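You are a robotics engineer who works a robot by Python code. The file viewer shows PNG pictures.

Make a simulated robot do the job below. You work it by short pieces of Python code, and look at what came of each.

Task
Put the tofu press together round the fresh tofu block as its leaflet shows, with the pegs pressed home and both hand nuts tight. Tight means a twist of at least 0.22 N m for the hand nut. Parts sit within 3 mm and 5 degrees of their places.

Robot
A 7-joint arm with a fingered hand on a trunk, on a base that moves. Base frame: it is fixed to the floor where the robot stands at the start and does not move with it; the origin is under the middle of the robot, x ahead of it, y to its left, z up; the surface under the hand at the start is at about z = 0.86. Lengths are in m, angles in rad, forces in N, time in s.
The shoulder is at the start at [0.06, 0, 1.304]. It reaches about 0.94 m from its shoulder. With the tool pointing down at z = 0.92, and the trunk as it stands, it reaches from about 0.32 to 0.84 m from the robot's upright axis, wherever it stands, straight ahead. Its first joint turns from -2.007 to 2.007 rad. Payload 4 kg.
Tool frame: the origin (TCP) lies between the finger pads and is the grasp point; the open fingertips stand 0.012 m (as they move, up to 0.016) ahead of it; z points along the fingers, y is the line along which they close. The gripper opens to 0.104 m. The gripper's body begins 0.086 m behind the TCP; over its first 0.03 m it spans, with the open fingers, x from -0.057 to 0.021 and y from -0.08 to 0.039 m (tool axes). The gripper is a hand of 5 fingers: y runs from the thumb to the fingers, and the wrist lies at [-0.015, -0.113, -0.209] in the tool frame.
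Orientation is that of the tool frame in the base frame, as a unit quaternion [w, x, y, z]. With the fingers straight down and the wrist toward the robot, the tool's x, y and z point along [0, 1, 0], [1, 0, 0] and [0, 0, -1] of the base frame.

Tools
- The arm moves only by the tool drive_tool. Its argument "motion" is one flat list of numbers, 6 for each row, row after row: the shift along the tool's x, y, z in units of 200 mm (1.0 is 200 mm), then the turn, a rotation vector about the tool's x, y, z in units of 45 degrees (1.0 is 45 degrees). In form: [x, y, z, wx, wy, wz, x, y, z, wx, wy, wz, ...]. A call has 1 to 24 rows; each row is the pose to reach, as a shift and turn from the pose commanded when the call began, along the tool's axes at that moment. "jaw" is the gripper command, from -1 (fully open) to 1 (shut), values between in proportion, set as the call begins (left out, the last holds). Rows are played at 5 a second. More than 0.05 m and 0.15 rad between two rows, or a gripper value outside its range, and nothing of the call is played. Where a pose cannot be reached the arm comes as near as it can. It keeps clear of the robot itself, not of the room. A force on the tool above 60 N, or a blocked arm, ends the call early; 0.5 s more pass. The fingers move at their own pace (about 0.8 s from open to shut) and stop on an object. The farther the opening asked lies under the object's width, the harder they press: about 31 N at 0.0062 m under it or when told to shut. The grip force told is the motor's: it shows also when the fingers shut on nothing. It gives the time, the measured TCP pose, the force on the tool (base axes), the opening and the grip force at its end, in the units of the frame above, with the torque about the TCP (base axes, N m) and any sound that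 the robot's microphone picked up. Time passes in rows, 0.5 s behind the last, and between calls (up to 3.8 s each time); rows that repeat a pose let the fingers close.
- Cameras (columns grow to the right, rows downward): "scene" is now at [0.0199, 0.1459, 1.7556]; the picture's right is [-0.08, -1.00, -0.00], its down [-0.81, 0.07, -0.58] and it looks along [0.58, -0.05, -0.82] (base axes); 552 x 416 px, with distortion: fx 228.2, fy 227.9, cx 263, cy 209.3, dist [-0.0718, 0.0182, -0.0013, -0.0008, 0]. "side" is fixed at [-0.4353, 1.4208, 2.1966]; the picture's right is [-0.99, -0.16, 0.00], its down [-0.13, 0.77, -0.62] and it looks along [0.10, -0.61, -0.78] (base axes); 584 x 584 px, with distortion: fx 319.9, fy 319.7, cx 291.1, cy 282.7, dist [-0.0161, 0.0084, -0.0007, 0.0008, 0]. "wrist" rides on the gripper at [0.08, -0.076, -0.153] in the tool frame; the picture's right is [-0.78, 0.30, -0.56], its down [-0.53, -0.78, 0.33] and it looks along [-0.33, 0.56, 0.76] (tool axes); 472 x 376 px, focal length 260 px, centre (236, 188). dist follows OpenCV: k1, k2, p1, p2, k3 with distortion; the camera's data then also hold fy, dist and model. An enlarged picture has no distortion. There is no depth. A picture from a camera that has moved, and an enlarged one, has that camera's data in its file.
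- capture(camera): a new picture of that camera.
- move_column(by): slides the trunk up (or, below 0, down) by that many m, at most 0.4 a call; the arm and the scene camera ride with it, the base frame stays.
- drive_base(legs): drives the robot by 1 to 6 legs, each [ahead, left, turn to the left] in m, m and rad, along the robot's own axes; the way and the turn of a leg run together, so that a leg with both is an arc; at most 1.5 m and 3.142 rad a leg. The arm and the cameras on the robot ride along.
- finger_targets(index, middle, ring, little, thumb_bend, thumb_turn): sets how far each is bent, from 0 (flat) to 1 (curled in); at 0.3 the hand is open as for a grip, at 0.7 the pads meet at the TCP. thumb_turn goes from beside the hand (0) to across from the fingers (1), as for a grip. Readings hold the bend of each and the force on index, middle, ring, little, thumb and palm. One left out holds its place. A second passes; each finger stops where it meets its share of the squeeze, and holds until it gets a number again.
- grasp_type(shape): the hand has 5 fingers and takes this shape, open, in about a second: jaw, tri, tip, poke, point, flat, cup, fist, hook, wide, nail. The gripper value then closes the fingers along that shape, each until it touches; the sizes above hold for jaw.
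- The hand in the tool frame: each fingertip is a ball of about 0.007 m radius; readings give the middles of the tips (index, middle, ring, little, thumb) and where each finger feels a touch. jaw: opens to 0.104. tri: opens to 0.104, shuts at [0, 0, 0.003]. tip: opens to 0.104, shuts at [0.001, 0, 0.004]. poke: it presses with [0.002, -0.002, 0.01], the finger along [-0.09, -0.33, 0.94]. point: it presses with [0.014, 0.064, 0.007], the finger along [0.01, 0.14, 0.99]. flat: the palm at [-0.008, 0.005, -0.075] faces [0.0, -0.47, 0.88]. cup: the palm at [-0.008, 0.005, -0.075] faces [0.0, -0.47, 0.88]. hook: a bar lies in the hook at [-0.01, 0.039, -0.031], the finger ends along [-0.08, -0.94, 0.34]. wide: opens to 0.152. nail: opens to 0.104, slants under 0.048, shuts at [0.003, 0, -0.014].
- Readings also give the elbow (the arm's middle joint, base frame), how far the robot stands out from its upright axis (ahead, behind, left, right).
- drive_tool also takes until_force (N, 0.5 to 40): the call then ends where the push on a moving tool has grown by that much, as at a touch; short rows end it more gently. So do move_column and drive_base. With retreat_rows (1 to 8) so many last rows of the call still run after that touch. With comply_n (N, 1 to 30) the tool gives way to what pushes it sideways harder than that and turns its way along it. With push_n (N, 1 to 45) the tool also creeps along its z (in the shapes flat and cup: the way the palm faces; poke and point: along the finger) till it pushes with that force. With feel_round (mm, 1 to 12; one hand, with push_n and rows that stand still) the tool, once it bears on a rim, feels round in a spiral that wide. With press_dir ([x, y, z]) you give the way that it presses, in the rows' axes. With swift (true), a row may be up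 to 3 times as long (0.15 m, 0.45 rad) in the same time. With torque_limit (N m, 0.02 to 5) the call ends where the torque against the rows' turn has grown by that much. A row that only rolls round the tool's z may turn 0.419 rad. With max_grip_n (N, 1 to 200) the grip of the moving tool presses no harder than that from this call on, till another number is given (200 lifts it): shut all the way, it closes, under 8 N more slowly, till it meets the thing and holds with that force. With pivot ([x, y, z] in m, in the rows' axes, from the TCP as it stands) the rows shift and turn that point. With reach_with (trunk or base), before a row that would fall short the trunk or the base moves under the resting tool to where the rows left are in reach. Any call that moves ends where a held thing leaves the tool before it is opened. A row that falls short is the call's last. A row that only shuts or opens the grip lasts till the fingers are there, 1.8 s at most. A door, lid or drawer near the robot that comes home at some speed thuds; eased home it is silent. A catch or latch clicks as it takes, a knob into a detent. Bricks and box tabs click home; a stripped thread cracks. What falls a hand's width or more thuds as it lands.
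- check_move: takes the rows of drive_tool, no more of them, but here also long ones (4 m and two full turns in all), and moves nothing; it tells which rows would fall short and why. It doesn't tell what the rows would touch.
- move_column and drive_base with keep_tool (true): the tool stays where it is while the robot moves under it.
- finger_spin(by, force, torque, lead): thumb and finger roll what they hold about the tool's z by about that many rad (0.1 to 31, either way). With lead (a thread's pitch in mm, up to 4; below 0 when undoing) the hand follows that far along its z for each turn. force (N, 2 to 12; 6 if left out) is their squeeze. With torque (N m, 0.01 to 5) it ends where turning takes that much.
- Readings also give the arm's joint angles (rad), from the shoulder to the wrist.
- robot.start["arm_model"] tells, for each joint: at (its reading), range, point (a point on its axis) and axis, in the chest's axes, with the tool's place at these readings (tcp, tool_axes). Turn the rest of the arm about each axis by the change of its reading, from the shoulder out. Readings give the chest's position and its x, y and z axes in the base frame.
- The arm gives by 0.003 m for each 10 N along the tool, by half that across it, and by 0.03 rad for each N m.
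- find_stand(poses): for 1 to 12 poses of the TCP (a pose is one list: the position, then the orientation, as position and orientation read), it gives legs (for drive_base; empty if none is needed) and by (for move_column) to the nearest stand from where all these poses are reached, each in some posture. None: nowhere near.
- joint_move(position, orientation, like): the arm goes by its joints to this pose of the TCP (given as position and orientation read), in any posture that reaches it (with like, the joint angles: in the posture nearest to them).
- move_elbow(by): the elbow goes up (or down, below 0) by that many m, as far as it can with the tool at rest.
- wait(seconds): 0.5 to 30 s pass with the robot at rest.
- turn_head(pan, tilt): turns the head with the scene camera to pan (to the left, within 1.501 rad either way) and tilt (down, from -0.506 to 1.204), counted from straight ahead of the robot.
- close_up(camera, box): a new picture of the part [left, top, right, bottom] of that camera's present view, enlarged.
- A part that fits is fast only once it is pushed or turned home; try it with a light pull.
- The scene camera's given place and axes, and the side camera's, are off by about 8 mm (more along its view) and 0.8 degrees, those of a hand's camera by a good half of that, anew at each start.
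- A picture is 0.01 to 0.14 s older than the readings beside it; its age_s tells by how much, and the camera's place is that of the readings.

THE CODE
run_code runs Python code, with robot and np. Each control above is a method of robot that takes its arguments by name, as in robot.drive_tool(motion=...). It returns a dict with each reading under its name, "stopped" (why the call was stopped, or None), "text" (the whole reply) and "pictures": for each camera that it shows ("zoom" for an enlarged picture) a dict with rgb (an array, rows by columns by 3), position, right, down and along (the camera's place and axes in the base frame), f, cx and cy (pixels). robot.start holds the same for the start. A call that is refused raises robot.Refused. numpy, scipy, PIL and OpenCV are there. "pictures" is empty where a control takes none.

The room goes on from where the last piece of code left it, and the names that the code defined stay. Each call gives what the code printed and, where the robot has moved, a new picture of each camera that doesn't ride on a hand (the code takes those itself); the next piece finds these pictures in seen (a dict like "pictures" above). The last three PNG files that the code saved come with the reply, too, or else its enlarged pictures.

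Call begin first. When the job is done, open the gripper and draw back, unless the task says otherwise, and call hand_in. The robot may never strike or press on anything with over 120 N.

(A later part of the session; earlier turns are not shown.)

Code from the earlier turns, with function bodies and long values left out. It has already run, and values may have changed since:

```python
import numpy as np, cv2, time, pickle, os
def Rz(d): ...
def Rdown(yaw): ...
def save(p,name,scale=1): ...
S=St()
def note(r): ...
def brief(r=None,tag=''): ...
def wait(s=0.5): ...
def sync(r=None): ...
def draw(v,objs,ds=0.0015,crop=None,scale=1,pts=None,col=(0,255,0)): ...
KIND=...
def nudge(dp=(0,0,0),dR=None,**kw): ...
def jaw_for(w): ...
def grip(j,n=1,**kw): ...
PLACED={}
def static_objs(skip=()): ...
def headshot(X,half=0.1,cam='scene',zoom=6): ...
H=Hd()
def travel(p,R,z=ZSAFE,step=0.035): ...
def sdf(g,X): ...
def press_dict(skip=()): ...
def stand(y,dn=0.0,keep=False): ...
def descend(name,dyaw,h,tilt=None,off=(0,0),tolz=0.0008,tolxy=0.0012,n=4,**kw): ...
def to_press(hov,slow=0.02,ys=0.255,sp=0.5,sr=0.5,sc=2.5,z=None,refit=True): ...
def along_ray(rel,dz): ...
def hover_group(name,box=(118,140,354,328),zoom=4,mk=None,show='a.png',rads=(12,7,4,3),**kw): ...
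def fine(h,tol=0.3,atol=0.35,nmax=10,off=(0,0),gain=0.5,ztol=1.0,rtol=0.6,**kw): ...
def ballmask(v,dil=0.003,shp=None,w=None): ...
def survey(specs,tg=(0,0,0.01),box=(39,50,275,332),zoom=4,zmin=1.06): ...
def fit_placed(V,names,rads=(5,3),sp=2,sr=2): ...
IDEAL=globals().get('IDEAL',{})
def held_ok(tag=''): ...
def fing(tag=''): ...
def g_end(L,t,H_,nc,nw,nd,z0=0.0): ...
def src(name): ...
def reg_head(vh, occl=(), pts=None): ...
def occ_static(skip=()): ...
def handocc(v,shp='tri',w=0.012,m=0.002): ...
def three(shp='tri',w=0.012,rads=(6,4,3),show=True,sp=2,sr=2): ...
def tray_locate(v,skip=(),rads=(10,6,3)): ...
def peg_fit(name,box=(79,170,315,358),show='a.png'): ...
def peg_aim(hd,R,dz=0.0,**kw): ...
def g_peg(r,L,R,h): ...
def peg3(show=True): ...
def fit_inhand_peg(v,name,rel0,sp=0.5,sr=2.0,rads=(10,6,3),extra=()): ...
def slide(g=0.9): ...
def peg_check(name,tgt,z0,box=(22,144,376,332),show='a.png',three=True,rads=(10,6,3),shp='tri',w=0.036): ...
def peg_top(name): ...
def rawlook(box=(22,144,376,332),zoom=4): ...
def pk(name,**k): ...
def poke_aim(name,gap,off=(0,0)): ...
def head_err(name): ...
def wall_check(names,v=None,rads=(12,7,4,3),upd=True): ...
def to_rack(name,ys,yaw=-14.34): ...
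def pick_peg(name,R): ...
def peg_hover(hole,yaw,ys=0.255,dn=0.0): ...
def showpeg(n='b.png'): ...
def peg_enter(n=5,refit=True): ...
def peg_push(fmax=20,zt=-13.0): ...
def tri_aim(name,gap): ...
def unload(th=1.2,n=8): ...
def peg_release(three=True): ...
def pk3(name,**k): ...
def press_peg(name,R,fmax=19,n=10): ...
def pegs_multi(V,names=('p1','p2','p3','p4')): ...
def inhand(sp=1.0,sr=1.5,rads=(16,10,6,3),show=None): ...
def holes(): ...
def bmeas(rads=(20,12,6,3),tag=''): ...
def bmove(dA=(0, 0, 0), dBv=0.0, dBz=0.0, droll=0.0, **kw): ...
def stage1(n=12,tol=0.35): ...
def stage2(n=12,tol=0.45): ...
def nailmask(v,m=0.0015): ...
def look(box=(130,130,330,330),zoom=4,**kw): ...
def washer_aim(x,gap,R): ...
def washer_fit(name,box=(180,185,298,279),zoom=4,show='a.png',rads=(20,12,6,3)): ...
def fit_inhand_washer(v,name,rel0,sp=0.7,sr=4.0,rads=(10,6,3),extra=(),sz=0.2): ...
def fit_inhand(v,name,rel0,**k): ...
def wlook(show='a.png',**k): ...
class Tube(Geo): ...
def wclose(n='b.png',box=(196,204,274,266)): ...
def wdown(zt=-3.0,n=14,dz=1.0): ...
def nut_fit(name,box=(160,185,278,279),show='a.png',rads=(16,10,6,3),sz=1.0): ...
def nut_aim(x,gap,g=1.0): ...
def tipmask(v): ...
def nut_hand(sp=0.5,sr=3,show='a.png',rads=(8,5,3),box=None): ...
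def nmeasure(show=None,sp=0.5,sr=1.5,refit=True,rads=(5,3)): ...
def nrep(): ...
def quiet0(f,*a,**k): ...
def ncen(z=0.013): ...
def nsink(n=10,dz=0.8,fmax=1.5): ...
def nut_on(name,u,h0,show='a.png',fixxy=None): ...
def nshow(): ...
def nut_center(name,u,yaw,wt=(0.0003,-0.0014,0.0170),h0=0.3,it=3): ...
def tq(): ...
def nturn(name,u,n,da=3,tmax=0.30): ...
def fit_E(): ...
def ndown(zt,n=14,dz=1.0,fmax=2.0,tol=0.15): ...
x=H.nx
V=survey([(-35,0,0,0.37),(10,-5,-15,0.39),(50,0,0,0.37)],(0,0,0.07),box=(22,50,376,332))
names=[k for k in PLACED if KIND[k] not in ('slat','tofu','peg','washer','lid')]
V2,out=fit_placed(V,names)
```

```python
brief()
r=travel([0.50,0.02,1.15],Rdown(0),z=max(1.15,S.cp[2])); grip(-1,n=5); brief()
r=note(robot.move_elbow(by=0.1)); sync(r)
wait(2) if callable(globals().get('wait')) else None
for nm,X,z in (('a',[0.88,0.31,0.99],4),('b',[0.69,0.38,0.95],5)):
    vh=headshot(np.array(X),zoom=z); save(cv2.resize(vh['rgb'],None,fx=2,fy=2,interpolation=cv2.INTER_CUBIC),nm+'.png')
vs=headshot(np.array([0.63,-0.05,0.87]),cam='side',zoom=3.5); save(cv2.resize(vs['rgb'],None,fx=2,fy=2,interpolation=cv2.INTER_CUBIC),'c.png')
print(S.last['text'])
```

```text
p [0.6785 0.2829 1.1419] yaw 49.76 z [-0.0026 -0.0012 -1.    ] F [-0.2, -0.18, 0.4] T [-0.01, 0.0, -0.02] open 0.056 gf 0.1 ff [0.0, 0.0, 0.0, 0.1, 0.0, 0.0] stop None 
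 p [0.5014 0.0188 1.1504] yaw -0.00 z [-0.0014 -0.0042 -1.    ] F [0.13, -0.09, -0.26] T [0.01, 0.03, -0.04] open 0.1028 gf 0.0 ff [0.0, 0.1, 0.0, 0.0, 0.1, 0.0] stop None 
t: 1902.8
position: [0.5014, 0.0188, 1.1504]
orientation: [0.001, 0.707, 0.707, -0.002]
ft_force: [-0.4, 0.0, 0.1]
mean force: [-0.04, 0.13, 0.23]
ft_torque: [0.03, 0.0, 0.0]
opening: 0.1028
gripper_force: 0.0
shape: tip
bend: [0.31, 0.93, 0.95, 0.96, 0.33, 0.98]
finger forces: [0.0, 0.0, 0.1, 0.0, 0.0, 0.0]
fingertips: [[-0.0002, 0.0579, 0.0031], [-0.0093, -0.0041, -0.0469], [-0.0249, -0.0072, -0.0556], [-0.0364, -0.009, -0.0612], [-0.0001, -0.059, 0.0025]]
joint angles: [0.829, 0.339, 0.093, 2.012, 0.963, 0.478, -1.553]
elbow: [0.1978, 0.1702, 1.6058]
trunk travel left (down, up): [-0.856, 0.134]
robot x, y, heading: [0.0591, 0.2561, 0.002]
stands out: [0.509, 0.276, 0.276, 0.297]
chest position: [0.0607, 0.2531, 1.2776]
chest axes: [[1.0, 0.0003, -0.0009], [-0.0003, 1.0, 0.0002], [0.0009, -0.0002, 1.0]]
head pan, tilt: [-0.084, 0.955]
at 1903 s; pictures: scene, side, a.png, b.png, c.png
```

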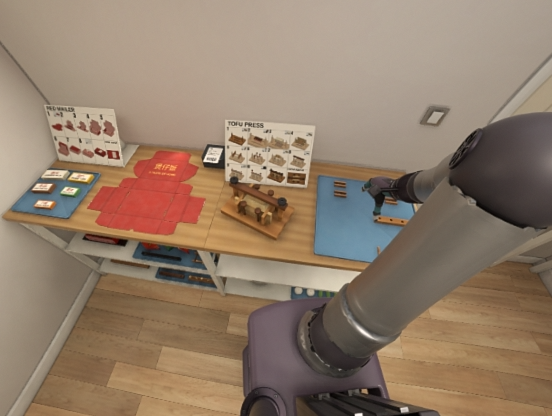

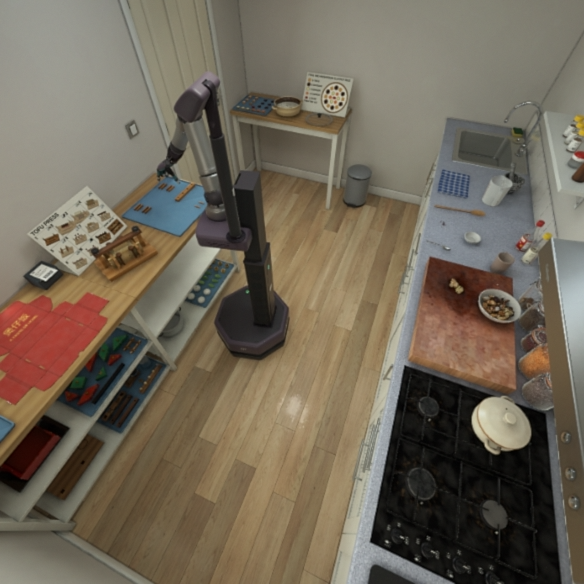

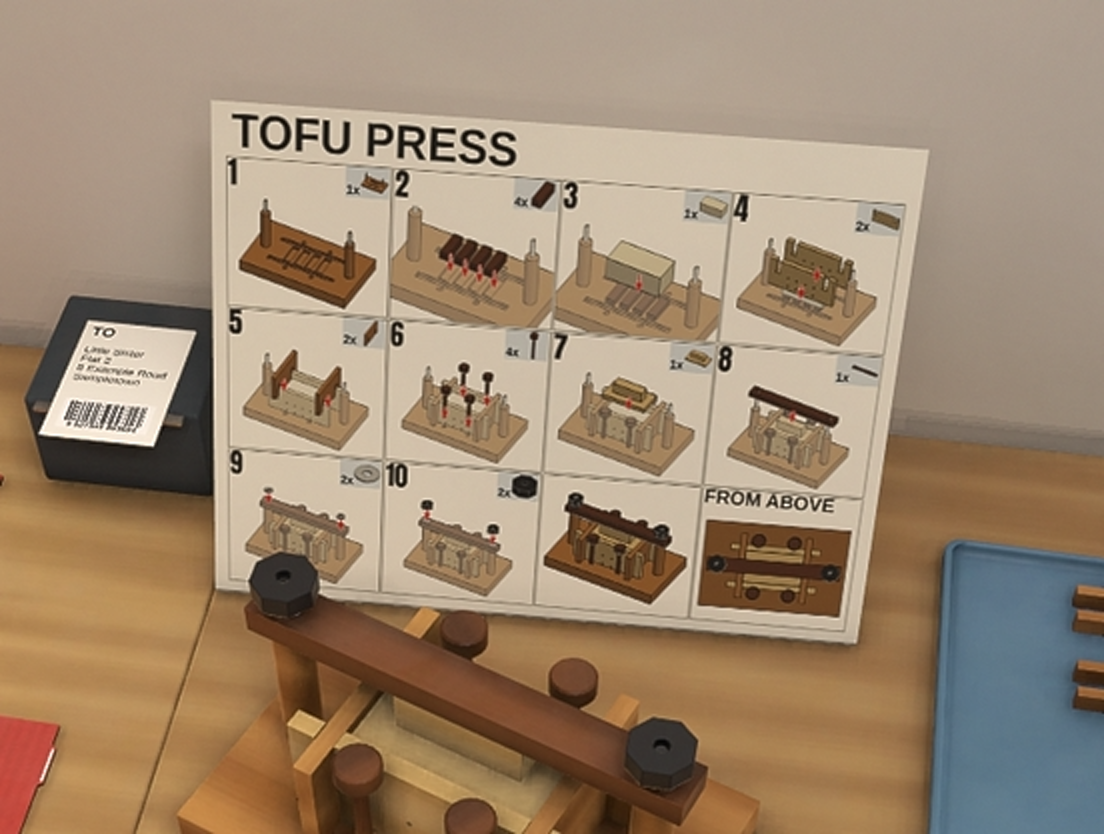

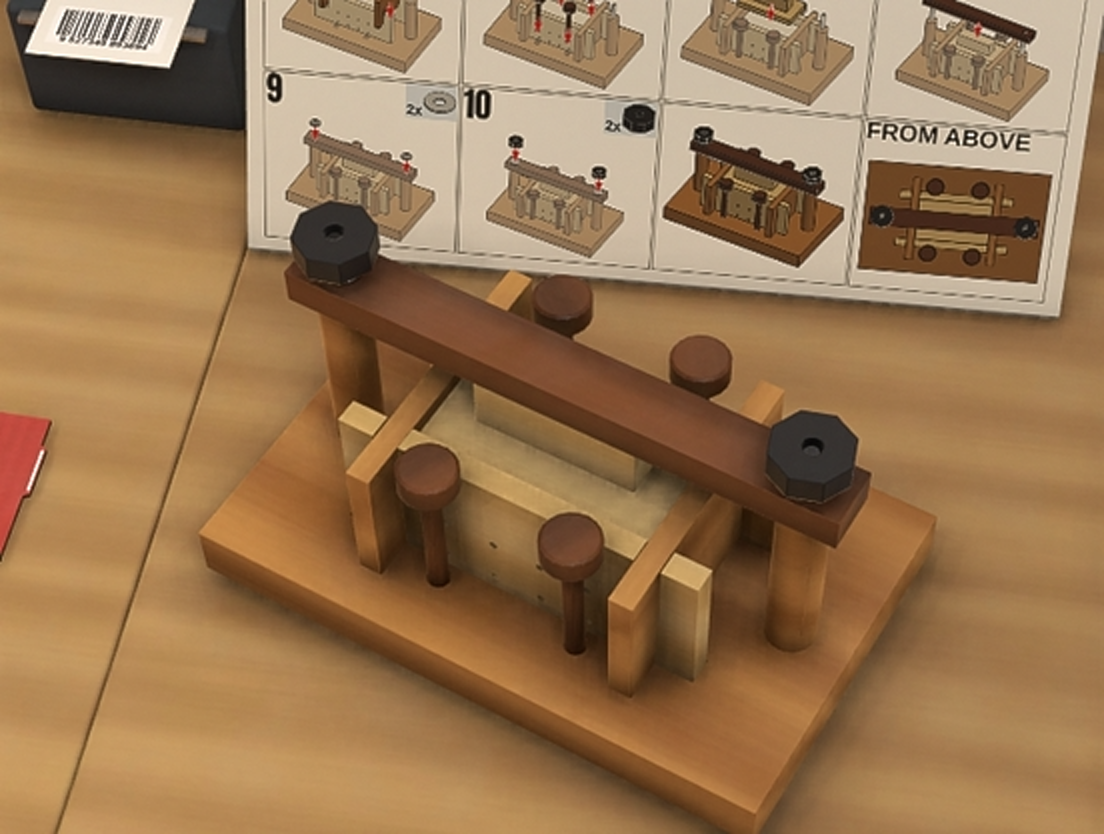

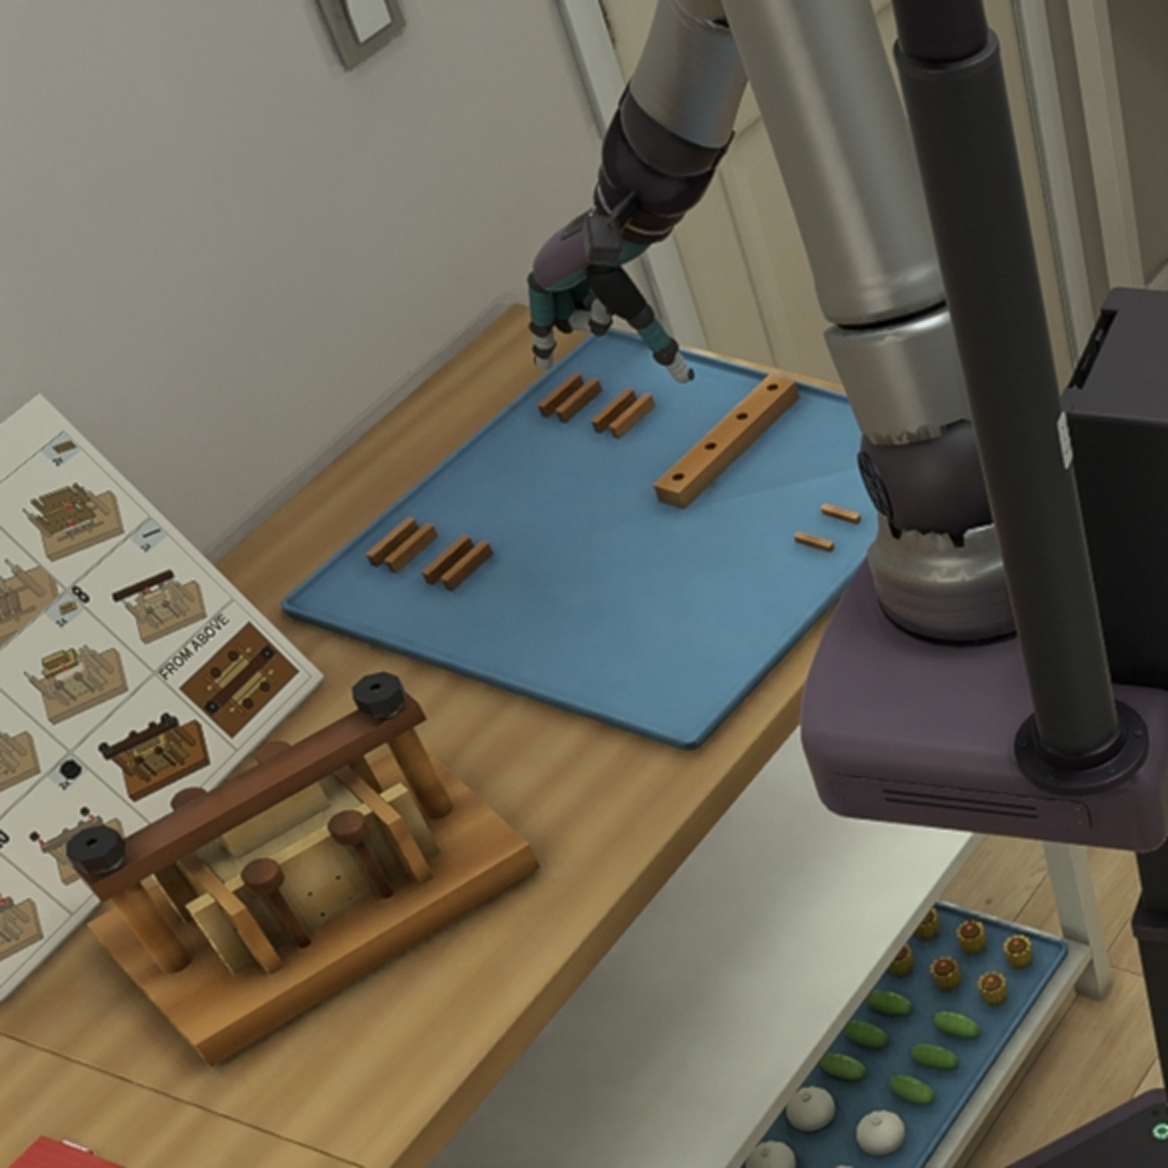

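Request:
hand_in()

```text
Handed in.
```

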